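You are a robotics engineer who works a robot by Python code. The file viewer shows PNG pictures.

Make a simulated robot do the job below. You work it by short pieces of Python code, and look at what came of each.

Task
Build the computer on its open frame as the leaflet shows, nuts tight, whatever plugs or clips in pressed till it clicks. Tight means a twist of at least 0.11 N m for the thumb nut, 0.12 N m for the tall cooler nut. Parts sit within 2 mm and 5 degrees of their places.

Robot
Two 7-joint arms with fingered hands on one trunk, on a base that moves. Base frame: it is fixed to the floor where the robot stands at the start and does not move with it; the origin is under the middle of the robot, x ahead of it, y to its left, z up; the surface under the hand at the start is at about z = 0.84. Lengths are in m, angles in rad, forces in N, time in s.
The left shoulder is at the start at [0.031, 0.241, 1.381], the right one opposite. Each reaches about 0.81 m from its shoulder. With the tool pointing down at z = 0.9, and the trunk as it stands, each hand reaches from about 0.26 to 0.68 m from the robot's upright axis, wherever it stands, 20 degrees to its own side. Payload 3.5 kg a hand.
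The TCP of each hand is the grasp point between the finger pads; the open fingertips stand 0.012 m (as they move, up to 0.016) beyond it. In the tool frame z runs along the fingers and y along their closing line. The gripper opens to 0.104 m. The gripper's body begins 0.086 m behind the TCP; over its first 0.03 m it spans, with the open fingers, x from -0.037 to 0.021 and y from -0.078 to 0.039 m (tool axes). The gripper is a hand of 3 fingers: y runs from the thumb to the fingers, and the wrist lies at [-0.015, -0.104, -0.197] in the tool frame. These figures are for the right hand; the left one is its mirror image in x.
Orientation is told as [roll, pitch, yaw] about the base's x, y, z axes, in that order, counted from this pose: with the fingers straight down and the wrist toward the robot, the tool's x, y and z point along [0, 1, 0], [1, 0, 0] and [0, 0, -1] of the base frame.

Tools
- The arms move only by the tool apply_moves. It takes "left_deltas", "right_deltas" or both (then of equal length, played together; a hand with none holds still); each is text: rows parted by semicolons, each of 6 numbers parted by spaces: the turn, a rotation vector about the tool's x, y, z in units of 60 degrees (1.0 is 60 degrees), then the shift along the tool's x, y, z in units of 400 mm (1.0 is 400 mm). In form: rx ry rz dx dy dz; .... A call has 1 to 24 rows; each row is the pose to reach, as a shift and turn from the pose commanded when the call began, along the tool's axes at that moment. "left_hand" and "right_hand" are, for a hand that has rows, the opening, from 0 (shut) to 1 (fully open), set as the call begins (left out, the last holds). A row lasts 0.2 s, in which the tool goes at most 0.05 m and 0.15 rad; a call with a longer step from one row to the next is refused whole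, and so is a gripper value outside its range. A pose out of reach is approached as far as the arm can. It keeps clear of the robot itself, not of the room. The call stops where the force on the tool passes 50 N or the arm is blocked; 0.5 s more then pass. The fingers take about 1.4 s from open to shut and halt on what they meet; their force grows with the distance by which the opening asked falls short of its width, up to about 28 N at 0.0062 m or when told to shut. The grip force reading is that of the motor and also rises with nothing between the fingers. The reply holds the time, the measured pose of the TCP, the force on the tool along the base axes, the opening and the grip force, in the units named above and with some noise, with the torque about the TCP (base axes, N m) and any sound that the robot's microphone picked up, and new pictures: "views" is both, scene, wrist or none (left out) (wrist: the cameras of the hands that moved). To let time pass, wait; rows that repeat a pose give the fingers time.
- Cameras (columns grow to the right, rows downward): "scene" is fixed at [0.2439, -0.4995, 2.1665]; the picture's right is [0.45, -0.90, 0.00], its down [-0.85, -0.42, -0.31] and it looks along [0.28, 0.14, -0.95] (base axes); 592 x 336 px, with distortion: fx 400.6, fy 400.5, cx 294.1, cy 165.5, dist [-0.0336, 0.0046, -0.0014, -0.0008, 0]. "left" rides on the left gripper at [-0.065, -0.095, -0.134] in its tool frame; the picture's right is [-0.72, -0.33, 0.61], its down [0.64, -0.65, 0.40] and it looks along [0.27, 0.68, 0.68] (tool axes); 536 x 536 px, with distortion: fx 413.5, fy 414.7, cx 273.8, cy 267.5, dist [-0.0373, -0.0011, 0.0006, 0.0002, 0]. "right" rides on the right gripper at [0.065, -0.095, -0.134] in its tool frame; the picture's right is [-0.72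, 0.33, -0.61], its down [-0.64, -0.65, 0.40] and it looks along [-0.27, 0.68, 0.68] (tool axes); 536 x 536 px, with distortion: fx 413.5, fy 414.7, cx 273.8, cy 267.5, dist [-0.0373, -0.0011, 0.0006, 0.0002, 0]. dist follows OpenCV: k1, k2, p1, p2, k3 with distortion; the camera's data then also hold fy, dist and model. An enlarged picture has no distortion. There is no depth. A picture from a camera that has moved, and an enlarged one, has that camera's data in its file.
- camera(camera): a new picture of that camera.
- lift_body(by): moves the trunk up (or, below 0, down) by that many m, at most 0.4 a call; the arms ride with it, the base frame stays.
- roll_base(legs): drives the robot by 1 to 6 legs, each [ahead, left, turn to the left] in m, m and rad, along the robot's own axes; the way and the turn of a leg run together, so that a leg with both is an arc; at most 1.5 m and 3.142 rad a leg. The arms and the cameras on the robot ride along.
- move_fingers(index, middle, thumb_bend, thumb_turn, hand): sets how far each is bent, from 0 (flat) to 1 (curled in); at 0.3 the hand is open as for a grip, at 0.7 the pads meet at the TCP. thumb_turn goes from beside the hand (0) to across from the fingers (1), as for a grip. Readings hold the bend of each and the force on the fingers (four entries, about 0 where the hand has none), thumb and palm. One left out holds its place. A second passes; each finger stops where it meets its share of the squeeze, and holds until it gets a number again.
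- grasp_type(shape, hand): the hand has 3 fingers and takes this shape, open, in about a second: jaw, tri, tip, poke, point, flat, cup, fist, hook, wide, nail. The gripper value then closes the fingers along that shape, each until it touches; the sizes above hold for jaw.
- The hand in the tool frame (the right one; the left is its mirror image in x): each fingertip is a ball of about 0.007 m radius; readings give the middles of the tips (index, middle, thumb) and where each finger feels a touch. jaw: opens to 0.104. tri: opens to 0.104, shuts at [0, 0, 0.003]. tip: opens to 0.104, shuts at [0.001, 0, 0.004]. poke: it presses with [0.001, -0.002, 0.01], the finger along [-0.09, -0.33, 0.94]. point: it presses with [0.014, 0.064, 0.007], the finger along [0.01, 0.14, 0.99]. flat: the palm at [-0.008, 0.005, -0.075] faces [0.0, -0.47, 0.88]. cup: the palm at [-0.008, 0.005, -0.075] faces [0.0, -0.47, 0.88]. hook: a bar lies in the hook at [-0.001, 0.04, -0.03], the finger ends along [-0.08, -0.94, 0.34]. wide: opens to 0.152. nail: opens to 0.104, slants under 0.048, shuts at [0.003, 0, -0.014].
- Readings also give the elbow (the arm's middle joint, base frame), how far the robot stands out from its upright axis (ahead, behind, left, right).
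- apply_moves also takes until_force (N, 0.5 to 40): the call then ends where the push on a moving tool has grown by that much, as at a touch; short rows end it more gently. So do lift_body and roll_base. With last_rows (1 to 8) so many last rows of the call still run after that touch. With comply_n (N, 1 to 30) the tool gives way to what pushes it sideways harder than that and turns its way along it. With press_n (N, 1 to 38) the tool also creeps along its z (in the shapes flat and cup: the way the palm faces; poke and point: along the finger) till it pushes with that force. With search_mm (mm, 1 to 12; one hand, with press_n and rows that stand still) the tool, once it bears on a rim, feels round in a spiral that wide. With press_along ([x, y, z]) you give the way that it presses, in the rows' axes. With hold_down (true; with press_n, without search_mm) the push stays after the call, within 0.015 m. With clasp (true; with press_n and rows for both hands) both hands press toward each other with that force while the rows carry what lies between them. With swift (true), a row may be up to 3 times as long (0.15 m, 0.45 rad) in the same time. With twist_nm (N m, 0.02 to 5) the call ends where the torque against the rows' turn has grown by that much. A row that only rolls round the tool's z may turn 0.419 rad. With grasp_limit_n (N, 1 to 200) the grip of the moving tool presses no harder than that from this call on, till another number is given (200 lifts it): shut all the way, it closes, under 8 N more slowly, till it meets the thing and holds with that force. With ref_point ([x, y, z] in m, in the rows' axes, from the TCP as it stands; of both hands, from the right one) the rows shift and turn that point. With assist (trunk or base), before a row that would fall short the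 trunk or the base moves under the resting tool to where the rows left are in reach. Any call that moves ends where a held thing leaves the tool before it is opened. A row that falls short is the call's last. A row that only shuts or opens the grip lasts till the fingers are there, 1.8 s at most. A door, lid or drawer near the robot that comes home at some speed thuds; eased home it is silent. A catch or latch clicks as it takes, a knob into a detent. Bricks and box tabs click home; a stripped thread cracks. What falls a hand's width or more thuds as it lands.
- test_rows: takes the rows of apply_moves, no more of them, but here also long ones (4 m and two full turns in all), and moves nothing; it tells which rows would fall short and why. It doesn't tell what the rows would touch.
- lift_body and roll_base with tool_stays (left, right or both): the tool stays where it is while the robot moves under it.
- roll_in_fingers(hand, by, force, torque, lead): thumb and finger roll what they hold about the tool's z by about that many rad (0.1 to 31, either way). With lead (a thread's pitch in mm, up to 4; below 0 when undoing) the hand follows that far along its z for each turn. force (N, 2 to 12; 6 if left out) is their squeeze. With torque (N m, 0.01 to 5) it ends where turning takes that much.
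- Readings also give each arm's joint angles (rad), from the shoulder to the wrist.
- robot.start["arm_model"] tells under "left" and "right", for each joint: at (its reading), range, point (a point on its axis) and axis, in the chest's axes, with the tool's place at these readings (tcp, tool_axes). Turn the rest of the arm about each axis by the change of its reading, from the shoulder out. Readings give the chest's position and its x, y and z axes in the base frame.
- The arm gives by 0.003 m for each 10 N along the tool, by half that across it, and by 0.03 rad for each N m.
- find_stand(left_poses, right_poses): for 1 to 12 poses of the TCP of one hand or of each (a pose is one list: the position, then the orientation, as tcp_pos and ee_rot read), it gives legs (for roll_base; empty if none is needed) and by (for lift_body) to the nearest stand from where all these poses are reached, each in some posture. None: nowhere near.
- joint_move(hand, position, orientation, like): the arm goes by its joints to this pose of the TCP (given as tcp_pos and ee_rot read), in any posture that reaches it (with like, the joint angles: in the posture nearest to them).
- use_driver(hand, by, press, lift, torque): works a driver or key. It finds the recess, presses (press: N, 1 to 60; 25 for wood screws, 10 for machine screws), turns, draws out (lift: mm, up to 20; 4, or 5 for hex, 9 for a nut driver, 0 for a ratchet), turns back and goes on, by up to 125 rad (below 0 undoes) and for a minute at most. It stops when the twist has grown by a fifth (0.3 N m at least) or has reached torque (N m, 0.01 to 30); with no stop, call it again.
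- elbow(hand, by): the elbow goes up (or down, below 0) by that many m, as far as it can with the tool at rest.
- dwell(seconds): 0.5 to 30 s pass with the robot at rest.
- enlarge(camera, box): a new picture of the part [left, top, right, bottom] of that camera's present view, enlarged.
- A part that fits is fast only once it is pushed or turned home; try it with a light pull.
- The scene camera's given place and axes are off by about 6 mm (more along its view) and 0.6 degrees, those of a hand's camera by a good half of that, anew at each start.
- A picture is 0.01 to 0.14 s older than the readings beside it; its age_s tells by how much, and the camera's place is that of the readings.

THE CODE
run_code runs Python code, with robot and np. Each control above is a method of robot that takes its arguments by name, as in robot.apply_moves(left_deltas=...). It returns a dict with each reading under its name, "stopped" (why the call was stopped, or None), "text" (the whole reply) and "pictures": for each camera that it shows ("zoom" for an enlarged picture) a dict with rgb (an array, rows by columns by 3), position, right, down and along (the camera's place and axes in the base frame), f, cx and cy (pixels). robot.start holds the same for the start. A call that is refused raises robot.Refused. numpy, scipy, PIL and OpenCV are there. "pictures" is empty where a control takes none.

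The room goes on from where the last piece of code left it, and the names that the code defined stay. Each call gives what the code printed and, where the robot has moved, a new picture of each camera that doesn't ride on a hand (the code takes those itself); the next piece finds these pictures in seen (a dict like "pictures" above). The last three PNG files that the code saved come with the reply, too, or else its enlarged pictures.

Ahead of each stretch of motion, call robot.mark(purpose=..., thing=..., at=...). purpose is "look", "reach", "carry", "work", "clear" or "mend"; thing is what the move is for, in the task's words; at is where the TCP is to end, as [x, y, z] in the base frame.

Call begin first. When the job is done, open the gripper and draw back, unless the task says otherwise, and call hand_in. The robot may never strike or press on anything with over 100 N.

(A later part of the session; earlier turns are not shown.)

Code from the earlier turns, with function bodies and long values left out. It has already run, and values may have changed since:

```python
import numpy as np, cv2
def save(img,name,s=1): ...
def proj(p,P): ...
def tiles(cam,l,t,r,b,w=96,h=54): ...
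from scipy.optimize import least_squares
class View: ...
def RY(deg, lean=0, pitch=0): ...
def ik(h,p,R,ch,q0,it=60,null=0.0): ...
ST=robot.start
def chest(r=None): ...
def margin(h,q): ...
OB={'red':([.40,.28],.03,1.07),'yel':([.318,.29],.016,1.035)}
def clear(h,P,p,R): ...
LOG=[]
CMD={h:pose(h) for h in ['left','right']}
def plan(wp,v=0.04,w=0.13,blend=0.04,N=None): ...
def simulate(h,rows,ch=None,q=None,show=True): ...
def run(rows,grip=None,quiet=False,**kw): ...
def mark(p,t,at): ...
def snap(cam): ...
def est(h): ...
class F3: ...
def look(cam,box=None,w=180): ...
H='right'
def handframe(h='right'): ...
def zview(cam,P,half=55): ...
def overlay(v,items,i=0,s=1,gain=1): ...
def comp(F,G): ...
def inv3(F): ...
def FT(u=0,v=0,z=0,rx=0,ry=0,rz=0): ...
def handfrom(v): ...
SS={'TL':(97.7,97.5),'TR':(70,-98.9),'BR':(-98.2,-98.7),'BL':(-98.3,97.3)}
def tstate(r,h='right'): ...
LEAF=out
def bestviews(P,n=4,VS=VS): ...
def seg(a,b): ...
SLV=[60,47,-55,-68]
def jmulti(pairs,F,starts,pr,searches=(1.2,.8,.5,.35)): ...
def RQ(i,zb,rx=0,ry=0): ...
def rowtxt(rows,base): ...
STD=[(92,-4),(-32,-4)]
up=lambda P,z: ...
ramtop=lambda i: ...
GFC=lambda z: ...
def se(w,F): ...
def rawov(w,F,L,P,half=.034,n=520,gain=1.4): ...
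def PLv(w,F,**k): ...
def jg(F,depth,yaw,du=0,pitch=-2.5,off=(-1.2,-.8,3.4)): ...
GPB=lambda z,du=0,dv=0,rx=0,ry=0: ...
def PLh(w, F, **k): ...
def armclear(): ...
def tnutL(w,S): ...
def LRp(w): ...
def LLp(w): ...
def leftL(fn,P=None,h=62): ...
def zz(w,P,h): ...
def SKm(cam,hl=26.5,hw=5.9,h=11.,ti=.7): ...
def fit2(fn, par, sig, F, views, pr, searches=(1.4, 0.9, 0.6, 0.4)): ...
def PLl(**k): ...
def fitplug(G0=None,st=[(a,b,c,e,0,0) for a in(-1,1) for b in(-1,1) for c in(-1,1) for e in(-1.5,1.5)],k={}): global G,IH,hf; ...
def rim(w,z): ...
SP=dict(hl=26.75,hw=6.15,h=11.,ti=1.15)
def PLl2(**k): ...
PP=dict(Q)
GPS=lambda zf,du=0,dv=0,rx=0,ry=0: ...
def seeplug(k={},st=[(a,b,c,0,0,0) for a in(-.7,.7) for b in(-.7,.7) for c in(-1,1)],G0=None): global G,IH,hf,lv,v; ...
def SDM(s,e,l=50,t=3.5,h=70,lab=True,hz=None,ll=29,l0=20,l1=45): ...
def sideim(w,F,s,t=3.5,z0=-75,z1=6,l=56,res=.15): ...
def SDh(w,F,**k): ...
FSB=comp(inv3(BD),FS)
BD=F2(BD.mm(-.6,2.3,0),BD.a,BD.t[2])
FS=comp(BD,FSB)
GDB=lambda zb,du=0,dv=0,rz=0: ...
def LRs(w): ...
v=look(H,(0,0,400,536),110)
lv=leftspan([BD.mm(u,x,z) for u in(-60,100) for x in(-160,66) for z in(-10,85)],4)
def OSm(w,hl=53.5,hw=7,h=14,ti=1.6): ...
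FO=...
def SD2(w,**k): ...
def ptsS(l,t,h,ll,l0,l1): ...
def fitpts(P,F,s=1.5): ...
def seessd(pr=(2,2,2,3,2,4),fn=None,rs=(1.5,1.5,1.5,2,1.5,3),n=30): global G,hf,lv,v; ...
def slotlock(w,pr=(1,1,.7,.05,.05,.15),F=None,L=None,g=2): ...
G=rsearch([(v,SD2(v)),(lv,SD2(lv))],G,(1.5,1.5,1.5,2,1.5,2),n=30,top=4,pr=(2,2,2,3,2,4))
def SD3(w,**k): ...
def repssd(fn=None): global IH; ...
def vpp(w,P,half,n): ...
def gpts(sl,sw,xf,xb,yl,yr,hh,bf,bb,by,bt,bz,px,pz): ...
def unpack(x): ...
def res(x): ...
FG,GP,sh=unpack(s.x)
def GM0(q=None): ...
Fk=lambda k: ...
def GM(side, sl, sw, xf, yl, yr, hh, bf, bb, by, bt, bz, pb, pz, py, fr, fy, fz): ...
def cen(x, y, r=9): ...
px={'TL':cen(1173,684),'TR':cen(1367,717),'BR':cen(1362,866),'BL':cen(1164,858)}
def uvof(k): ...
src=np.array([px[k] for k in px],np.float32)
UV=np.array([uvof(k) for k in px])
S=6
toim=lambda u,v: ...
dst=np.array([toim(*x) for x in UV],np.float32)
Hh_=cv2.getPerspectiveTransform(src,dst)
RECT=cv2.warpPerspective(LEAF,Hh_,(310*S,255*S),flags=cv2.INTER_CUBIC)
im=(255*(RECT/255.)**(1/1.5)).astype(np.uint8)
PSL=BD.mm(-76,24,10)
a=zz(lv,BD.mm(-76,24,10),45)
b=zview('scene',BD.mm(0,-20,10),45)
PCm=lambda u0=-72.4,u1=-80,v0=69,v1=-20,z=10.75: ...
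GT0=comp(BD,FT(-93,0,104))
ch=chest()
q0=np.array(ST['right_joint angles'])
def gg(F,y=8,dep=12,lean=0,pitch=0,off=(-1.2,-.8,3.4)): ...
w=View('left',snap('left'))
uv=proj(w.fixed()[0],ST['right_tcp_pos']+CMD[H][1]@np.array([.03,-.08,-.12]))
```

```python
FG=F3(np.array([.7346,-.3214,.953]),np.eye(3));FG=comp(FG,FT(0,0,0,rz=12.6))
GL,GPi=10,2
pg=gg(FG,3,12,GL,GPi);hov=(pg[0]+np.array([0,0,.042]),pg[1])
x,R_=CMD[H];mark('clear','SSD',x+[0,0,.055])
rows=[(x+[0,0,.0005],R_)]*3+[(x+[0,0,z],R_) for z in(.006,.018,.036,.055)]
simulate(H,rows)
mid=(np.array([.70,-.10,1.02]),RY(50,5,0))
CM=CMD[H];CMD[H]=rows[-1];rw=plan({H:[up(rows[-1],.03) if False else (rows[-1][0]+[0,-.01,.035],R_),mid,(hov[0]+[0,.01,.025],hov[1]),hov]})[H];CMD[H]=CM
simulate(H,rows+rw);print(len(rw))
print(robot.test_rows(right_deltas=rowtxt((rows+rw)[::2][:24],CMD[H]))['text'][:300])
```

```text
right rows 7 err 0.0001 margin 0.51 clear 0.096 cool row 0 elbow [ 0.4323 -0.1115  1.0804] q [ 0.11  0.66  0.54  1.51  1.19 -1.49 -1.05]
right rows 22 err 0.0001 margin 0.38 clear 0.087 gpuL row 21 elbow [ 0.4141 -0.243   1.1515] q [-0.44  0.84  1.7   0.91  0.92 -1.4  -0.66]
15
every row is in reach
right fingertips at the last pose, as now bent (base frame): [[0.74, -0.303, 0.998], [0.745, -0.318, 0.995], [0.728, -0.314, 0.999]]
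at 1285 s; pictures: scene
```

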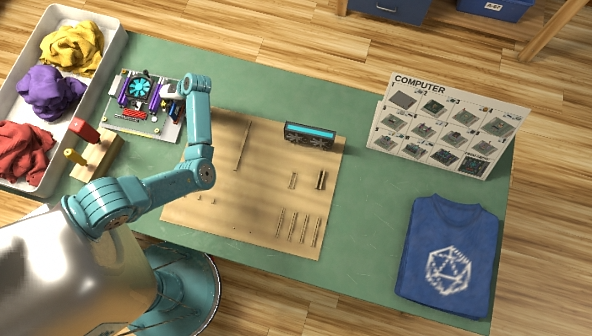

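```python
r=run({H:rows},grip={H:.2},quiet=True);tstate(r)
d0=v.d.copy();v=look('right',(0,100,536,536));v.d=d0;slotlock(v);vSSD=v
w=View('left',snap('left'));uv=proj(w.fixed()[0],np.array([FO.mm(x,y,z) for x in(-56,56) for y in(-8,60) for z in(-14,80)]));l,t=uv.min(0)-8;r_,b_=uv.max(0)+8
l0=lv.d.copy();lv=View('left',tiles('left',l,t,r_,b_,w=60,h=60));lv.d=l0;slotlock(lv)
G=jmulti([(v,SD3(v)),(lv,SD3(lv))],G,[(0,0,0),(0,1.2,0),(0,-1.2,0)],(1,2,1,2,.5,1));hf=handframe();repssd()
```

```text
t 1289.1 None yaw 97.9 T [0.01, 0.0, 0.01] F [-0.1, 0.4, -0.1] w 0.0209 [0.0, 0.0, 0.0, 0.1, 0.0, 0.0] [] {}
 slotlock right F3 t=[ 1.18  0.22 -0.09] rpy=[-0.01  0.   -0.04] [217, 199, 197, 182, 181, 170, 141, 135, 129]
 slotlock left F3 t=[-0.13 -0.68 -0.24] rpy=[ 0.   -0.   -0.04] [227]
  scores [423, 423, 422]
 in slot F3 t=[ 0.55 -0.12 55.71] rpy=[  -0.08    0.15 -180.  ] foot ends [[0.73, -0.02, -13.67], [0.73, -0.01, -13.42]] 
 IH F3 t=[ -4.04   6.02 -28.77] rpy=[ 4.28 -1.89 95.49]
at 1289 s; pictures: scene, a.png
```

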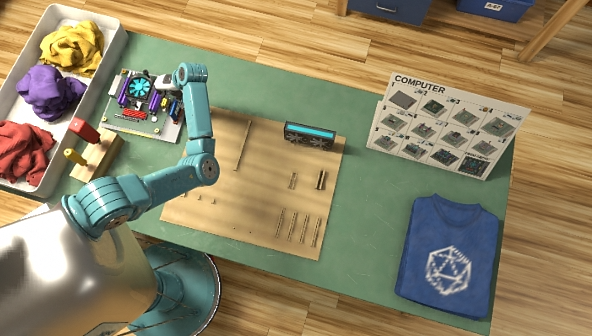

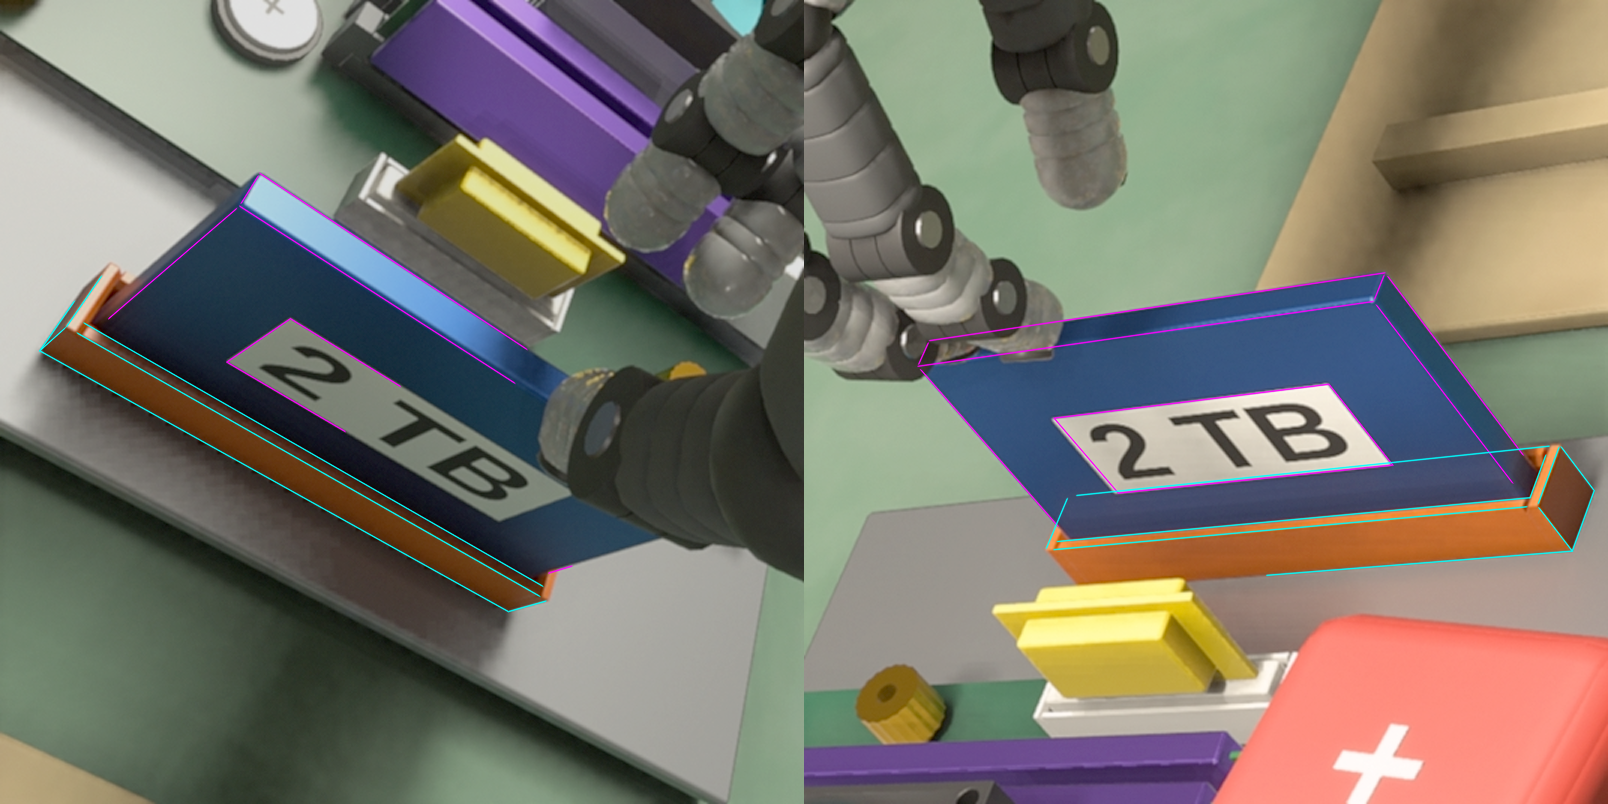

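```python
GSSD=G
print(PP,SP,RQ,FS,FSB,GPS)
a=zz(v,BD.mm(5,-90,20),75);b=zz(lv,BD.mm(5,-90,20),26)
save(np.hstack([overlay(a,[],gain=1.5,s=1.7),overlay(b,[],gain=1.5,s=1.7)]),'a.png')
```

```text
{'pl': 21.7, 'pt': 1.05, 'ph': 24.83, 'bl': 15.32, 'bw': 6.88, 'b0': 3.24, 'b1': 19.63, 'cl': 24.07, 'cw': 3.99, 'ch': 36.36} {'hl': 26.75, 'hw': 6.15, 'h': 11.0, 'ti': 1.15} <function RQ at 0x7f4dd6ffdbc0> F3 t=[633.95 194.42 863.46] rpy=[-0.    0.01 13.34] F3 t=[  5.31 -97.38   0.13] rpy=[-0.    0.01  0.18] <function <lambda> at 0x7f4dd642fba0>
at 1289 s; pictures: a.png
```

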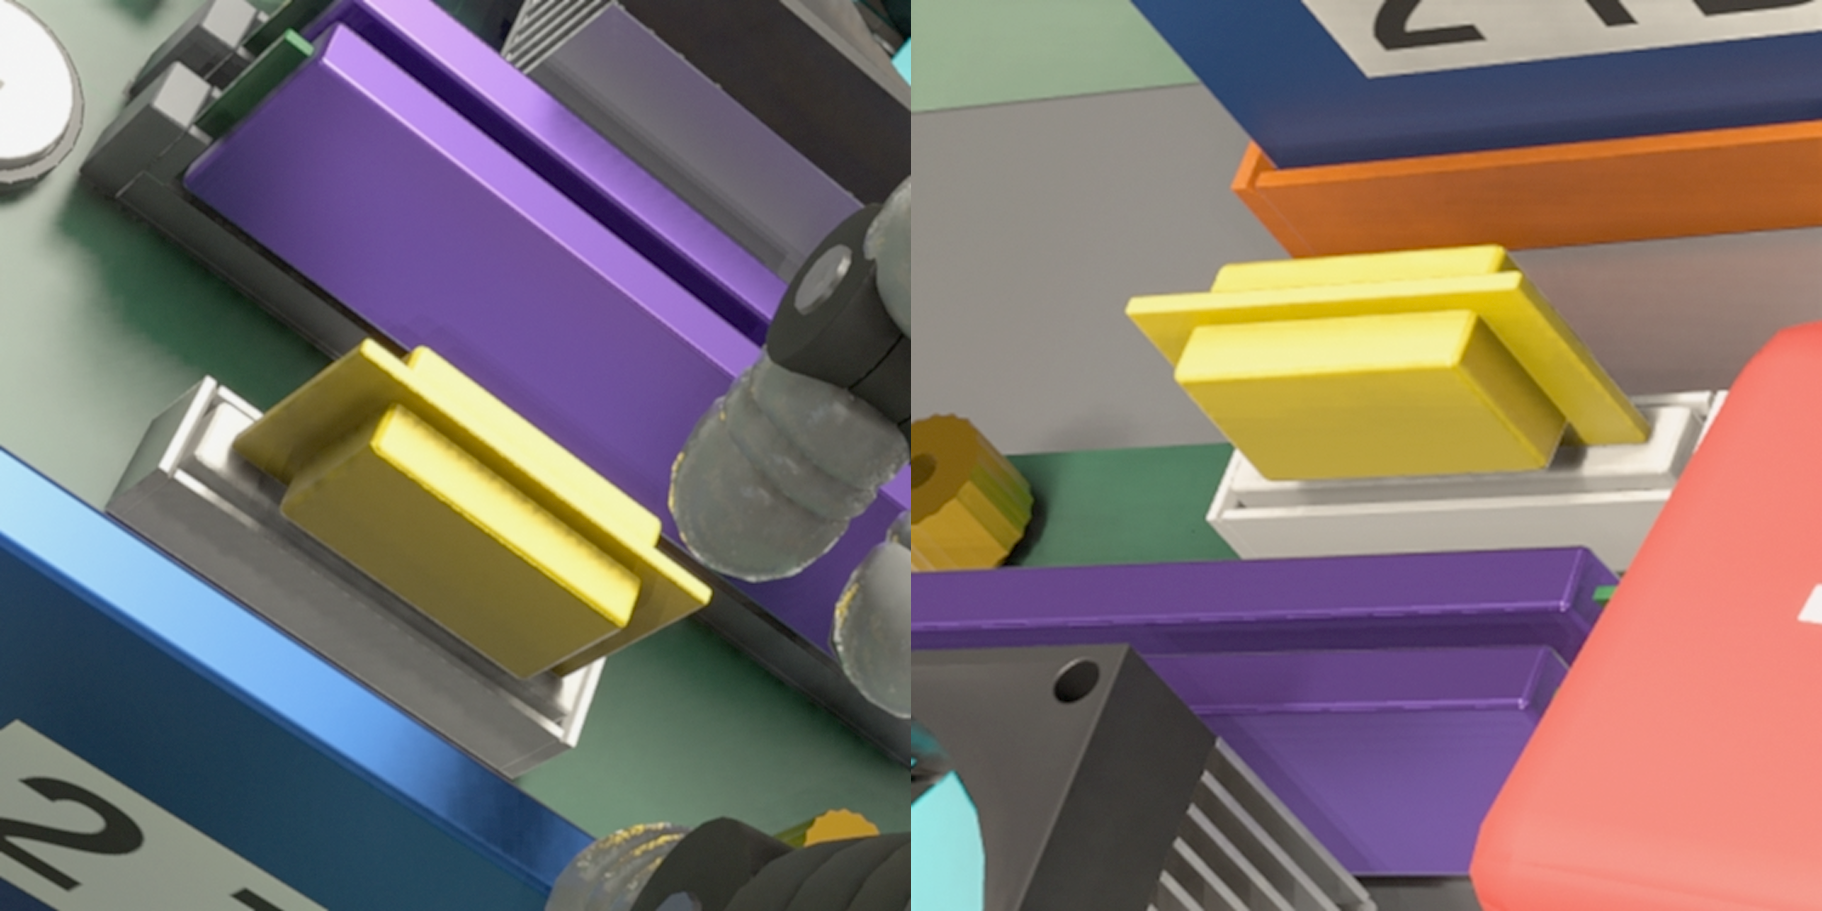

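```python
import copy
def cl(w):
    w2=copy.copy(w);w2.d=w.d.copy();return w2
ar=zz(v,BD.mm(5,-90,20),75);bl_=zz(lv,BD.mm(5,-90,20),26)
hl,hw,hh=SP['hl'],SP['hw'],SP['h']
skR=[seg((-hl+1.5,-hw,hh),(hl-1.5,-hw,hh)),seg((-hl,-hw+.5,hh),(-hl,hw-.5,hh)),seg((hl,-hw+.5,hh),(hl,1,hh)),seg((-hl,-hw,0),(hl,-hw,0)),seg((-hl,-hw,0),(-hl,-hw,hh-.5)),seg((-hl,hw,hh),(-hl+5,hw,hh))]
skL=[seg((-hl+3,hw,hh),(hl-1.5,hw,hh)),seg((hl,-1,hh),(hl,hw-.5,hh)),seg((-hl,-hw,hh),(-hl+5,-hw,hh)),seg((hl,hw,hh-4),(hl,hw,hh-.5)),seg((-hl,-hw,hh),(-hl,-2,hh))]
ar=cl(ar);bl_=cl(bl_)
slotlock(ar,(.6,.6,.3,.02,.02,.1),FS,skR,g=.7);slotlock(bl_,(.6,.6,.3,.02,.02,.1),FS,skL)
pl,pt,ph,bl,bw,b0,b1=[PP[n] for n in 'pl pt ph bl bw b0 b1'.split()]
def PLs(s): return [seg((-pl,a*pt,0),(pl,a*pt,0)) for a in(-1,1)]+[seg((-pl,s*pt,-1),(-pl,s*pt,-ph+2)),seg((-pl,-pt,0),(-pl,pt,0)),seg((pl,-pt,0),(pl,pt,0)),seg((pl,s*pt,-1),(pl,s*pt,-6)),seg((-bl+1,s*bw,-b1),(bl-1,s*bw,-b1)),seg((-bl+1,s*bw,-b0),(bl-1,s*bw,-b0)),seg((bl,s*bw,-b0-1),(bl,s*bw,-b1+1)),seg((-bl,s*bw,-b0-1),(-bl,s*bw,-b1+1)),seg((-bl+1,-s*bw,-b0),(bl-1,-s*bw,-b0))]
Gp=jmulti([(ar,PLs(-1)),(bl_,PLs(1))],comp(FS,FT(0,0,36.4)),[(0,y,z,0,0,0) for y in(-2,-1,0) for z in(0,1)],(1.5,1.5,1.5,3,2,2),(1.,.7,.45,.35));X=comp(inv3(FS),Gp);print('plug',X,'centre',X.mm(0,0,-18)*1e3)
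save(np.hstack([overlay(ar,[(Gp,PLs(-1)),(FS,skR),(BD,ramtop(2)+ramtop(3))],gain=1.5,s=1.7),overlay(bl_,[(Gp,PLs(1)),(FS,skL),(BD,ramtop(2)+ramtop(3))],gain=1.5,s=1.7)]),'a.png')
```

```text
 slotlock right F3 t=[ 0.02 -0.3   0.04] rpy=[-0.    0.   -0.01] [57, 56, 56, 56, 55, 55, 45, 44, 43]
 slotlock left F3 t=[0.1  0.17 0.01] rpy=[-0.   -0.   -0.02] [43]
  scores [223, 222, 214, 181, 165, 123]
plug F3 t=[-0.68 -0.15 37.63] rpy=[ 0.43 -0.06 -0.57] centre [-0.6571 -0.0185 19.6312]
at 1289 s; pictures: a.png
```

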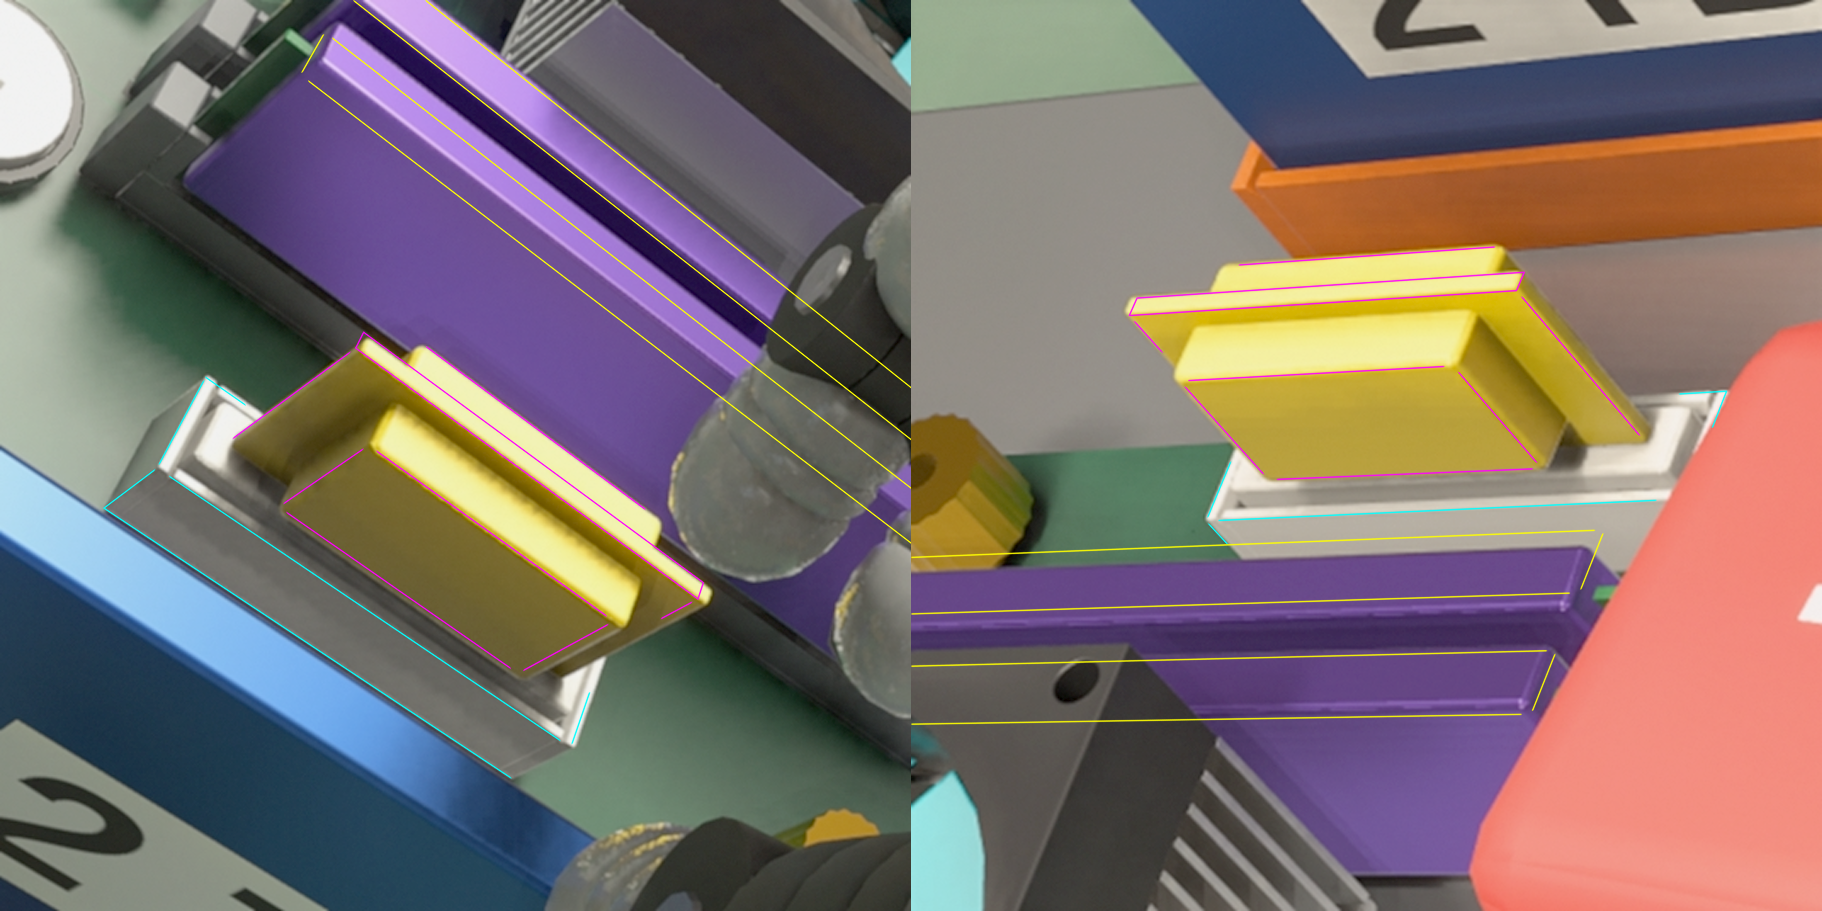

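```python
vr2=cl(v);vr2.d=ar.d.copy()
w=View('left',snap('left'));uv=proj(w.fixed()[0],np.array([BD.mm(x,y,z) for x in(-45,100) for y in(-75,-48) for z in(0,40)]));l,t=uv.min(0)-4;r_,b_=uv.max(0)+4
lr2=View('left',tiles('left',l,t,r_,b_,w=50,h=50));lr2.pos0,lr2.R0,lr2.d=bl_.pos0,bl_.R0,bl_.d
for i in(2,3):
    F=comp(BD,FT(30,SLV[i],34.1))
    Lr=[seg((-62,a*3.3,0),(10,a*3.3,0)) for a in(-1,1)]+([seg((-63.5,-3,0),(-63.5,3,0)),seg((-62,-3.5,-26.1),(-30,-3.5,-26.1)),seg((-63.6,-3.3,-1),(-63.6,-3.3,-25))] if i==3 else [])
    Ll=[seg((-62,a*3.3,0),(62 if i==3 else -30,a*3.3,0)) for a in(-1,1)]+[seg((-63.5,-3,0),(-63.5,3,0)),seg((38.3,-3,0),(38.3,3,0)),seg((63.5,-3,0),(63.5,3,0))]+([seg((38,a*3.3,0),(62,a*3.3,0)) for a in(-1,1)]+[seg((-58,3.5,-26.1),(-40,3.5,-26.1))] if i==2 else [])
    Gr=jmulti([(vr2,Lr),(lr2,Ll)],F,[(0,y,z) for y in(-1,0,1.2) for z in(0,1)],(1,1.5,1.5,3,1,.5),(1.,.7,.45,.35));X=comp(inv3(BD),Gr);print(i,X,'ends',X.mm(-63,0,0)*1e3,X.mm(63,0,0)*1e3)
    globals()['Gr%d'%i]=(Gr,Lr,Ll)
a=rawov(vr2,[(Gr2[0],Gr2[1]),(Gr3[0],Gr3[1])],None,BD.mm(-10,-60,28),.04,800,1.5);b=rawov(lr2,[(Gr2[0],Gr2[2]),(Gr3[0],Gr3[2])],None,BD.mm(30,-60,28),.06,800,1.5)
save(np.hstack([a,b]),'a.png')
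```

```text
scores [152, 151, 149, 145, 139, 108]
2 F3 t=[ 30.03 -55.64  35.02] rpy=[ 3.58 -0.23 -0.28] ends [-32.9684 -55.3278  34.7669] [ 93.0291 -55.9462  35.2743]
  scores [273, 261, 222, 74, 61, 59]
3 F3 t=[ 29.78 -65.67  34.76] rpy=[-4.19  0.08  0.03] ends [-33.2153 -65.7078  34.8459] [ 92.7845 -65.6328  34.6734]
at 1289 s; pictures: a.png
```

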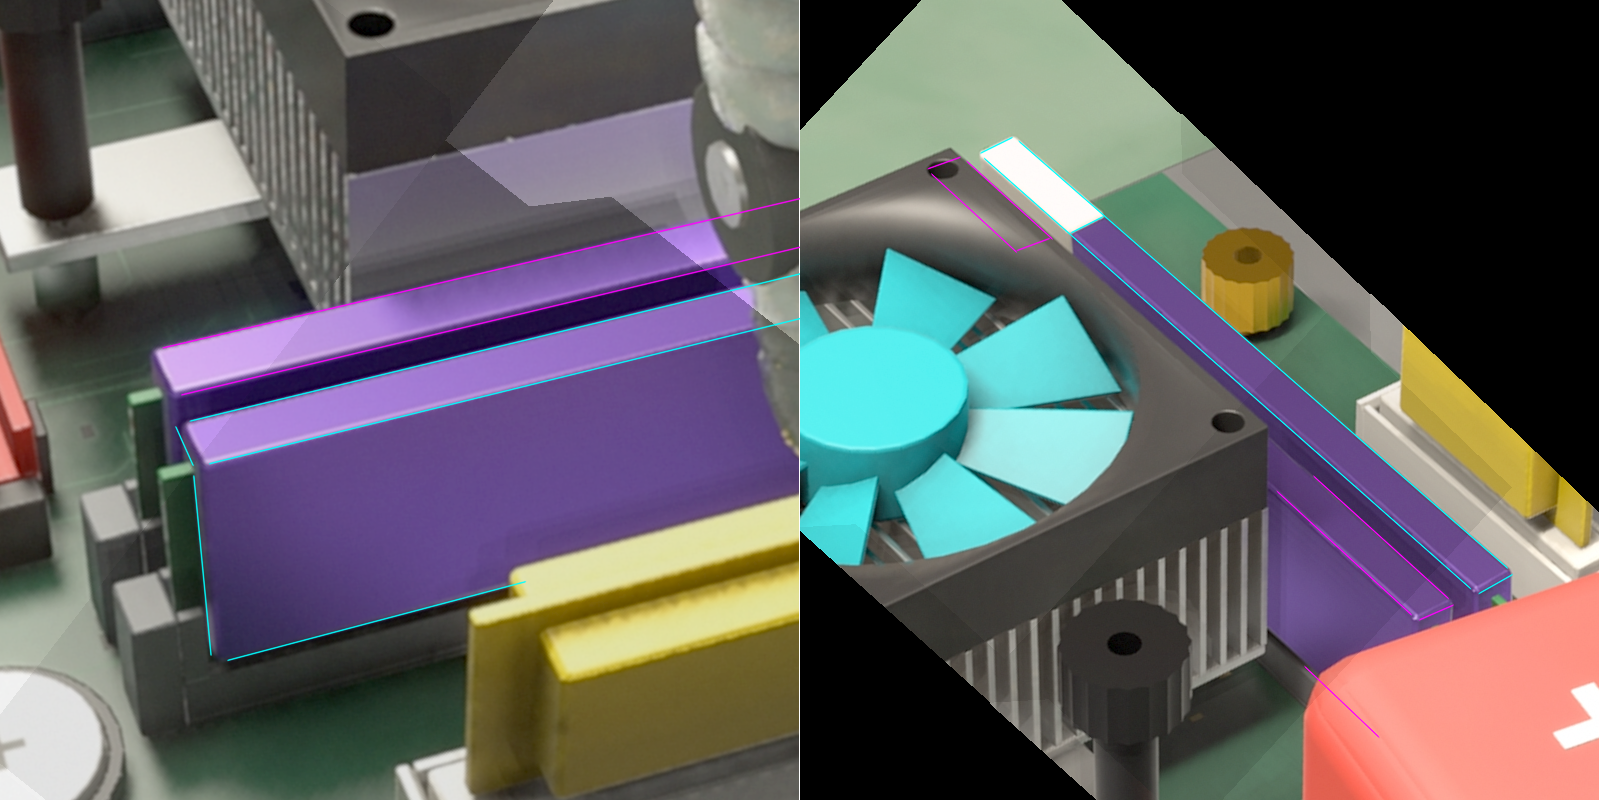

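```python
a=zz(vr2,BD.mm(-36,-62,18),38);s1=zview('scene',BD.mm(-36,-62,18),11);s2=zview('scene',BD.mm(96,-62,22),11)
save(overlay(a,[],gain=1.6,s=1.8),'a.png');save(np.vstack([overlay(s1,[],gain=1.5,s=2),overlay(s2,[],gain=1.5,s=2)]),'b.png')
```

```text
at 1289 s; pictures: a.png, b.png
```

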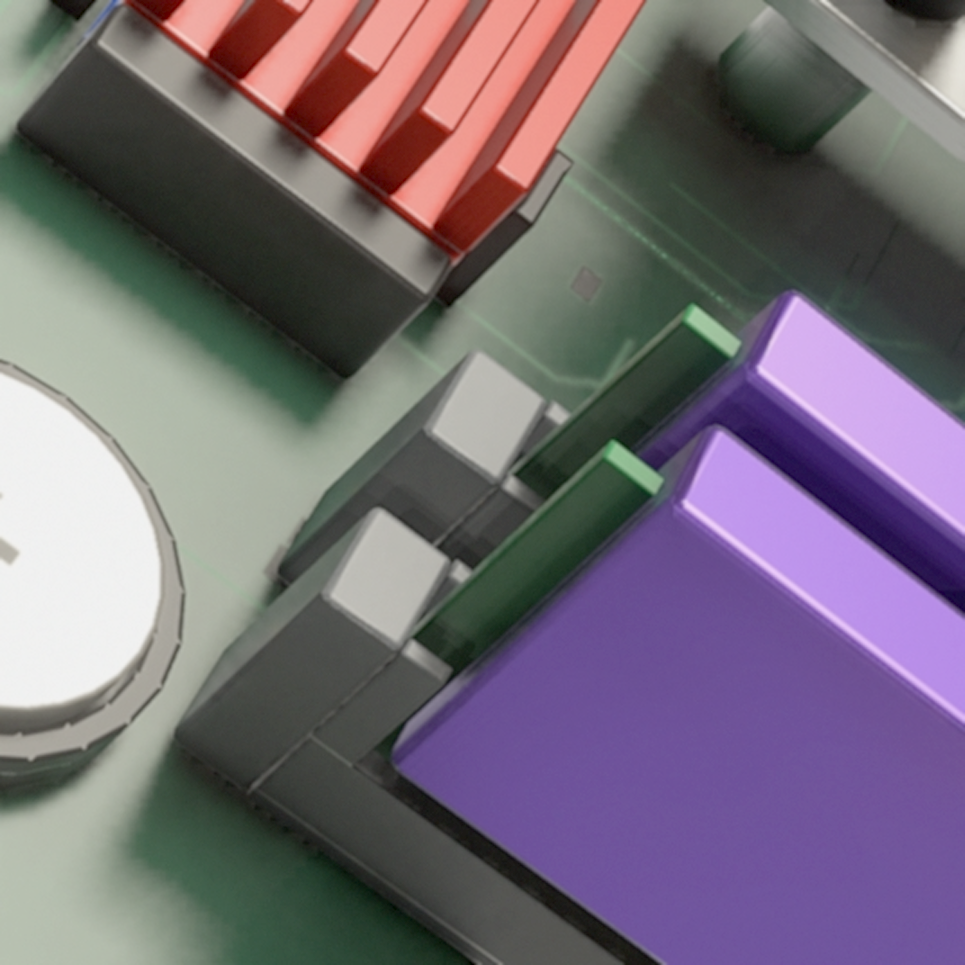

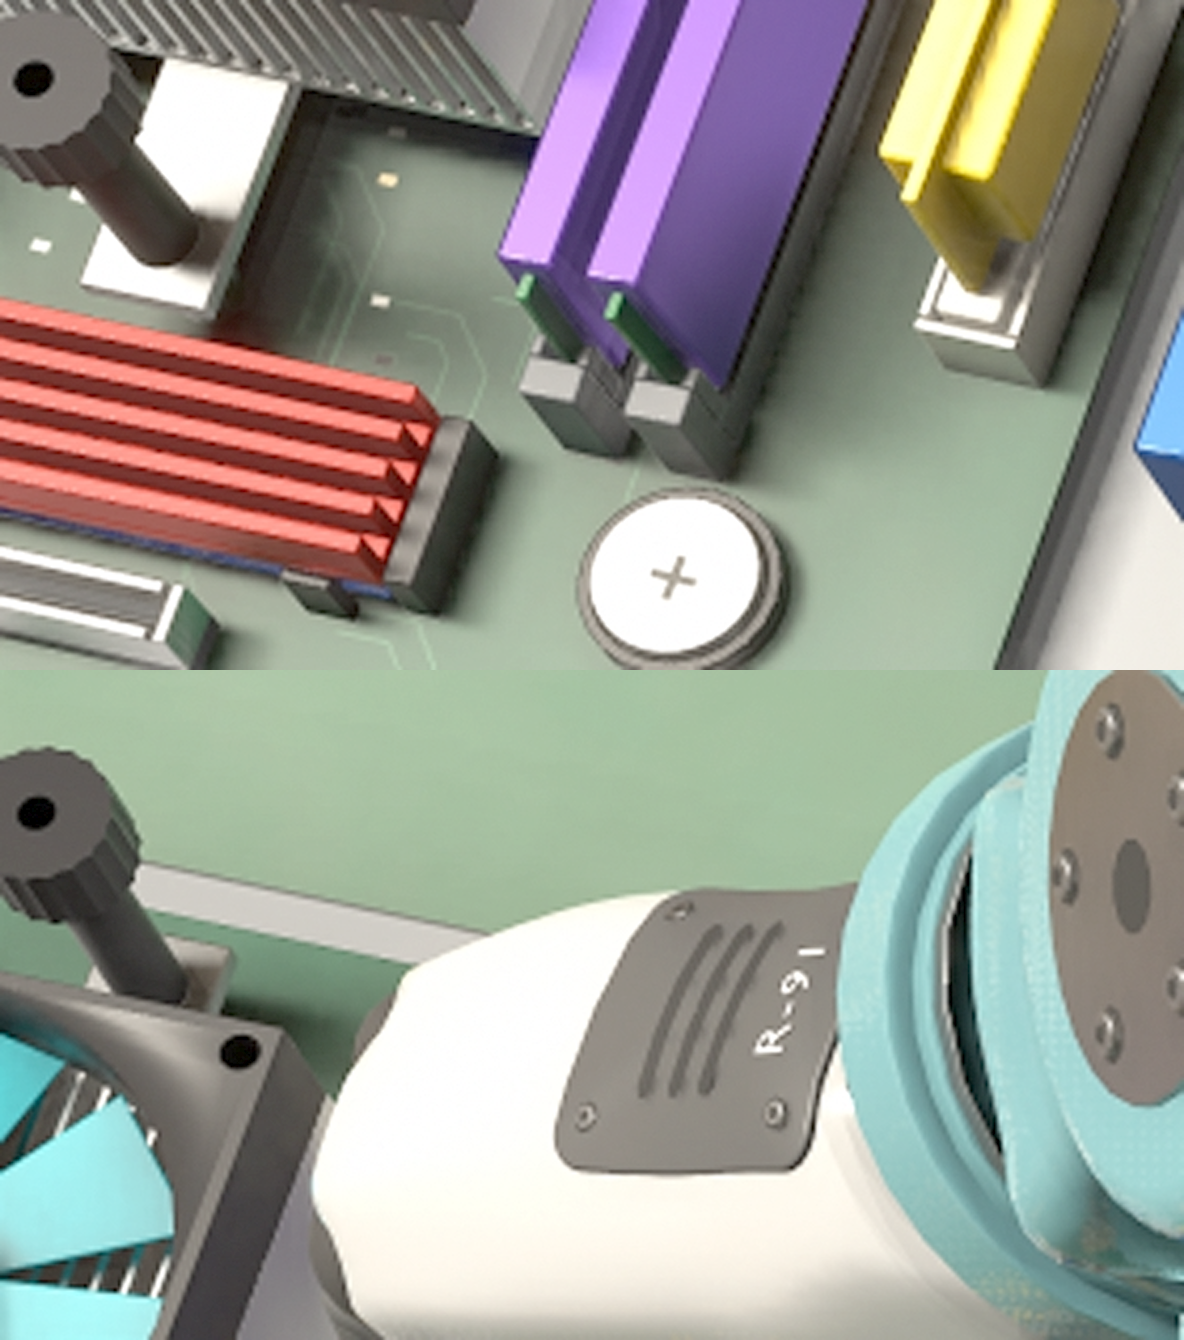

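```python
pa=a.fixed()[0];ps=s1.fixed()[0]
TW={'r':(pa,1.8,{3:dict(nl=(378,508),nr=(325,594),fr=(399,647),fl=(450,560),bnr=(176,735),bfr=(251,792)),2:dict(nl=(474,352),nr=(425,429),fr=(497,483),fl=(546,402),bnr=(279,574))}),
    's':(ps,2,{3:dict(nl=(625,413),nr=(678,426),fr=(689,391),fl=(640,378),bnr=(722,477),bnl=(670,465)),2:dict(nl=(521,388),nr=(573,401),fr=(586,367),fl=(534,354),bnr=(618,454),bnl=(566,442))})}
PT={'r':{3:dict(pcb=(610,446),l=(718,428),r=(678,502)),2:dict(pcb=(688,311),l=(792,293),r=(752,364))},'s':{3:dict(pcb=(609,320),l=(588,276),r=(634,286)),2:dict(pcb=(520,303),l=(499,259),r=(547,270))}}
def res(x):
    u0,u1,hw_,zt=x[:4];e=[];st={3:x[10:13],2:x[13:16]}
    for j,k in enumerate('rs'):
        p,s_,D=TW[k];sh_=x[4+3*j:7+3*j];sc=p['f']/np.linalg.norm(BD.mm(-36,-62,18)-p['position'])/1e3
        for i in(2,3):
            v0=SLV[i];X=dict(nl=(u0,v0+hw_,zt),nr=(u0,v0-hw_,zt),fr=(u1,v0-hw_,zt),fl=(u1,v0+hw_,zt),bnr=(u0,v0-hw_,0),bnl=(u0,v0+hw_,0),bfr=(u1,v0-hw_,0))
            du,dy,dz=st[i];F=comp(comp(FT(30+du,v0,.7+dz),FT(0,0,0,rx=-np.degrees(dy/33.4))),FT(0,0,33.4))
            X.update(pcb=F.mm(-66.67,0,-2.3)*1e3,l=F.mm(-63.2,3.05,-.15)*1e3,r=F.mm(-63.2,-3.05,-.15)*1e3)
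            for n,uv in {**D[i],**PT[k][i]}.items(): e+=list((proj(p,BD.mm(*(np.array(X[n])+sh_)))-((np.array(uv)+.5)/s_-.5))/sc/.15)
    return np.r_[e,x[4:7]/1,x[7:10]/8,x[[10,13]]/.5]
s=least_squares(res,np.r_[-42,-37,3.4,16,np.zeros(12)],loss='soft_l1');x=s.x;print('tower',x[:4].round(2),'shifts',x[4:10].round(2));print('RAM3 du,dy,dz',x[10:13].round(2),'lean',np.degrees(x[11]/33.4),'RAM2',x[13:16].round(2),np.degrees(x[14]/33.4));print(np.round(s.fun*.15,2))
C=np.linalg.inv(s.jac.T@s.jac);print(np.sqrt(np.diag(C))[10:].round(2))
```

```text
tower [-41.83 -37.4    3.29  15.55] shifts [  0.2   -0.62   2.13   7.04   7.77 -17.42]
RAM3 du,dy,dz [ 0.08  1.76 -0.31] lean 3.010685452619118 RAM2 [-0.01 -0.21 -0.84] -0.36149381232052435
[ 0.19 -0.09  0.16  0.03  0.06 -0.    0.01  0.07  0.13 -0.21  0.09 -0.18 -0.18 -0.   -0.31  0.21 -0.    0.08 -0.01  0.02 -0.05  0.09 -0.02  0.18  0.04 -0.07 -0.14 -0.36
  0.22 -0.1  -0.11  0.   -0.18  0.11  0.05  0.07  0.13 -0.12  0.07 -0.01 -0.    0.19  0.01  0.33 -0.01  0.41 -0.08 -0.55 -0.07 -0.    0.1  -0.02  0.06 -0.23  0.02 -0.42
  0.2  -0.18 -0.26  0.01 -0.11  0.26 -0.13  0.34 -0.07 -0.54 -0.12  0.07  0.18  0.    0.03 -0.09  0.32  0.13  0.15 -0.33  0.02 -0.  ]
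[0.35 0.28 0.43 0.35 0.27 0.45]
at 1289 s; pictures: none, as the robot has not moved
```

```python
for i in list(range(345,356))+list(range(386,408)):
    x=LOG[i]
    if 'right_tcp_pos' not in x: continue
    print(i,x['time'],x['right_shape'],np.round(BD.inv(np.array(x['right_tcp_pos']))*1e3,1),np.round(np.degrees(x['right_ee_rot']),0),x['right_wrist_force'],x['right_gripper_width'],x['right_finger forces'][:5],[None if t is None else np.round(np.array(t)*1e3,1).tolist() for t in (x.get('right_touch') or [])])
print((np.array(LOG[396]['right_fingertips'])*1e3).round(1))
```

```text
345 845.8 jaw [30.4 48.6 45.9] [ -0.  -2. 104.] [-4.6, -2.7, 12.2] 0.0009 [24.1, 5.0, 0.0, 0.0, 21.8] [[5.1, 4.1, 7.0], [-10.1, 0.8, 3.8], [-0.4, -4.7, 2.5]]
346 846.5 jaw [31.8 46.6 46. ] [ -0.  -2. 104.] [-5.5, 0.3, 3.1] 0.0008 [15.2, 6.0, 0.0, 0.1, 19.7] [[3.9, 1.7, 4.5], [-9.5, 1.8, 2.6], [-0.8, -4.3, 2.5]]
347 847.0 jaw [31.6 48.  46.9] [ -0.  -2. 104.] [-2.7, 0.0, 0.7] 0.0008 [14.2, 6.1, 0.0, 0.1, 19.2] [[4.1, 1.9, 4.1], [-10.7, 2.6, 2.6], [-1.3, -5.6, 3.0]]
348 848.5 jaw [33.5 46.4 47.2] [ -0.  -2. 103.] [-0.9, 0.9, 0.0] 0.0091 [0.0, 0.0, 0.1, 0.0, 0.0] []
349 849.3 jaw [31.9 46.2 57.4] [ -0.  -2. 103.] [0.4, 0.1, -0.2] 0.0082 [0.0, 0.0, 0.0, 0.0, 0.0] []
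350 850.4 jaw [31.1 37.  59.8] [ -0.  -2. 103.] [-1.2, 0.7, -0.2] 0.0 [0.0, 0.0, 0.0, 0.1, 0.1] []
351 852.2 jaw [31.3 44.1 50.8] [ -0.  -2. 104.] [-0.1, -0.8, 4.9] 0.0 [0.1, 0.0, 0.1, 0.1, 0.0] []
352 853.1 jaw [30.9 42.6 51. ] [ -1.  -2. 104.] [0.7, -0.9, 4.5] 0.0 [0.0, 0.0, 0.0, 0.1, 0.0] []
353 854.6 jaw [31.5 40.9 45.2] [ -1.  -3. 103.] [0.1, -0.4, 13.6] 0.0 [0.0, 0.1, 0.0, 0.0, 0.0] []
354 859.8 jaw [-310.3 -671.    31.6] [  0.  -3. -78.] [0.3, 0.0, 0.5] 0.0157 [0.1, 0.0, 0.0, 0.1, 0.1] []
355 860.7 jaw [-309.9 -669.5   13.1] [  0.  -3. -78.] [-0.2, -0.2, 0.6] 0.0157 [0.0, 0.1, 0.0, 0.0, 0.0] []
386 907.2 jaw [ 32.  -54.5  47.6] [  3.  -4. 105.] [-3.1, -0.6, 2.6] 0.0008 [3.8, 3.6, 0.0, 0.1, 8.2] [[5.5, 4.3, 5.1], [-10.6, 2.9, 3.1], [-0.2, -4.3, 4.2]]
387 908.5 jaw [ 29.4 -56.5  47.8] [  0.  -4. 103.] [-0.3, 0.5, 1.9] 0.0007 [5.0, 3.5, 0.1, 0.0, 7.9] [[5.9, 3.0, 5.0], [-12.2, 2.8, 4.4], [-1.3, -4.3, 4.0]]
388 909.6 jaw [ 37.  -57.2  62. ] [  0.  -4. 103.] [0.4, 0.0, -0.5] 0.0067 [0.0, 0.0, 0.1, 0.0, 0.0] []
389 910.7 jaw [ 64.1 -61.5  61.9] [  0.  -4. 103.] [-0.6, 1.4, -0.2] 0.0 [0.0, 0.0, 0.1, 0.0, 0.1] []
390 912.8 jaw [ 63.7 -60.   51.1] [  0.  -4. 103.] [0.8, -0.6, 1.4] 0.0 [0.1, 0.1, 0.0, 0.1, 0.0] []
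391 914.3 jaw [ 31.8 -60.8  53.3] [  0.  -4. 103.] [-0.4, 0.8, 0.3] 0.0 [0.0, 0.1, 0.0, 0.0, 0.0] []
392 918.0 jaw [ 33.7 -58.2  50.6] [ -0.  -5. 103.] [0.4, -1.7, 2.1] 0.0 [0.0, 0.0, 0.0, 0.0, 0.0] []
393 919.1 jaw [ 32.9 -55.3  50.5] [ -0.  -5. 103.] [-1.0, -0.3, -0.8] 0.0 [0.0, 0.1, 0.1, 0.1, 0.1] []
394 920.6 jaw [ 32.7 -55.5  50.1] [ -0.  -5. 103.] [-0.2, 0.5, 1.8] 0.0 [0.1, 0.0, 0.0, 0.0, 0.0] []
395 922.7 jaw [ 32.3 -56.3  48.4] [ -0.  -5. 103.] [-1.4, 0.1, 2.8] 0.0 [0.0, 0.0, 0.0, 0.0, 0.0] []
396 924.7 jaw [ 34.4 -58.2  45.1] [ -1.  -5. 103.] [-1.9, -1.1, 12.8] 0.0 [0.0, 0.0, 0.0, 0.0, 0.0] []
397 925.7 jaw [ 28.2 -60.   45.9] [ -0.  -5. 103.] [-0.4, -0.1, 1.2] 0.0 [0.0, 0.1, 0.0, 0.0, 0.0] []
398 928.9 jaw [-296.3 -384.3   62.8] [  0.  -0. 103.] [0.0, 0.3, 0.3] 0.0983 [0.1, 0.0, 0.0, 0.0, 0.0] []
399 931.6 jaw [-290.2 -278.5   62.8] [  0.  -0. 104.] [1.1, 0.2, 0.4] 0.0983 [0.1, 0.1, 0.1, 0.0, 0.0] []
400 934.5 jaw [-315.7 -290.9   14. ] [ -0.  -0. 104.] [0.3, 0.5, 0.1] 0.0983 [0.1, 0.0, 0.0, 0.1, 0.1] []
401 935.8 jaw [-315.7 -291.1   14.1] [ -0.  -0. 104.] [0.2, -1.2, 0.5] 0.0766 [6.7, 3.9, 0.1, 0.1, 11.6] [[5.7, 41.3, 4.2], [-11.4, 42.0, 4.4], [0.3, -37.9, 2.9]]
402 936.4 jaw [-315.6 -290.7   14.2] [ -0.  -0. 104.] [0.7, 0.1, 0.8] 0.0746 [13.4, 7.7, 0.1, 0.0, 21.7] [[5.7, 41.9, 4.0], [-11.3, 42.2, 3.9], [-0.1, -38.4, 3.5]]
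403 937.6 jaw [-294.2 -279.8   40.8] [ -0.  -0. 104.] [0.3, 0.7, -2.5] 0.0745 [13.9, 7.8, 0.1, 0.0, 21.7] [[5.6, 41.6, 4.0], [-11.1, 41.8, 4.2], [1.1, -37.8, 2.5]]
404 941.4 jaw [30.6 -6.1 63.3] [-1.  0. 13.] [-0.2, -0.1, -2.4] 0.072 [13.9, 7.7, 0.0, 0.0, 21.7] [[6.0, 41.3, 4.0], [-11.0, 41.5, 4.3], [0.4, -37.9, 3.4]]
405 942.2 jaw [31.2 -3.8 51.5] [-1.  0. 13.] [0.3, -0.4, -2.8] 0.072 [13.9, 7.8, 0.0, 0.0, 21.7] [[6.4, 42.9, 3.8], [-10.5, 41.9, 4.1], [0.6, -38.2, 3.0]]
406 943.9 jaw [30.1 -4.5 38.8] [-1.  0. 13.] [-1.2, 0.1, 0.0] 0.0733 [12.9, 7.0, 0.1, 0.1, 20.6] [[6.2, 41.7, 3.6], [-9.4, 41.8, 3.8], [-1.2, -37.7, 3.5]]
407 945.2 jaw [29.5 -4.8 37.9] [-1.  0. 13.] [0.1, -0.4, 0.6] 0.0974 [0.0, 0.1, 0.0, 0.0, 0.1] []
[[ 5.7 -3.5  1.9]
 [-7.7  3.5  1.7]
 [-0.4  4.2  0.1]]
at 1289 s; pictures: none, as the robot has not moved
```

```python
hf=handfrom(vr2);print('hand by camera',BD.inv(hf.t)*1e3,'est',BD.inv(est(H)[0])*1e3,'cmd',BD.inv(CMD[H][0])*1e3)
off=CMD[H][0]-hf.t;Rm=RY(101,0,-3)
tp=lambda u,v_,z:(BD.mm(u,v_,z)+off*np.array([.6,.6,.6]),Rm)
robot.mark(purpose='mend',thing='memory stick',at=[float(x) for x in BD.mm(-23,-70,47.5)])
wps=[tp(-18,-90,80),tp(-23,-70,55)]
rw=plan({H:wps},v=.02)[H];simulate(H,rw)
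r=run({H:rw+[rw[-1]]},grip={H:0.},quiet=True,grasp_limit_n=10);tstate(r);print(r['right_fingertips'],BD.inv(est(H)[0])*1e3)
def twoviews(P,hr=70,hl_=24,s=1.6):
    global v
    d0=v.d.copy();v=View('right',snap('right'));v.d=d0
    a=zz(v,P,hr);b=zz(bl_,P,hl_);save(np.hstack([overlay(a,[],gain=1.5,s=s),overlay(b,[],gain=1.5,s=s)]),'a.png');return a,b
a,b=twoviews(BD.mm(-23,-66,35));s1=zview('scene',BD.mm(-30,-62,25),11);save(overlay(s1,[],gain=1.5,s=2),'b.png')
```

```text
hand by camera [   4.9866 -144.3049   90.3979] est [   6.1159 -144.77     88.7121] cmd [   2.6146 -145.1408   90.9655]
right rows 6 err 0.0001 margin 0.52 clear 0.066 cool row 5 elbow [ 0.4248 -0.0745  1.0659] q [ 0.21  0.57  0.32  1.5   1.08 -1.43 -0.98]
  t 1290.6 None yaw 100.8 T [0.03, -0.03, -0.02] F [0.0, -0.3, -0.9] w 0.0 [0.0, 0.0, 0.0, 0.0, 0.0, 0.0] [] {}
[[0.0061, 0.0021, 0.0045], [-0.0112, 0.0018, 0.0037], [-0.0009, -0.0062, 0.0033]] [-23.7102 -70.5576  53.3599]
at 1291 s; pictures: scene, a.png, b.png
```

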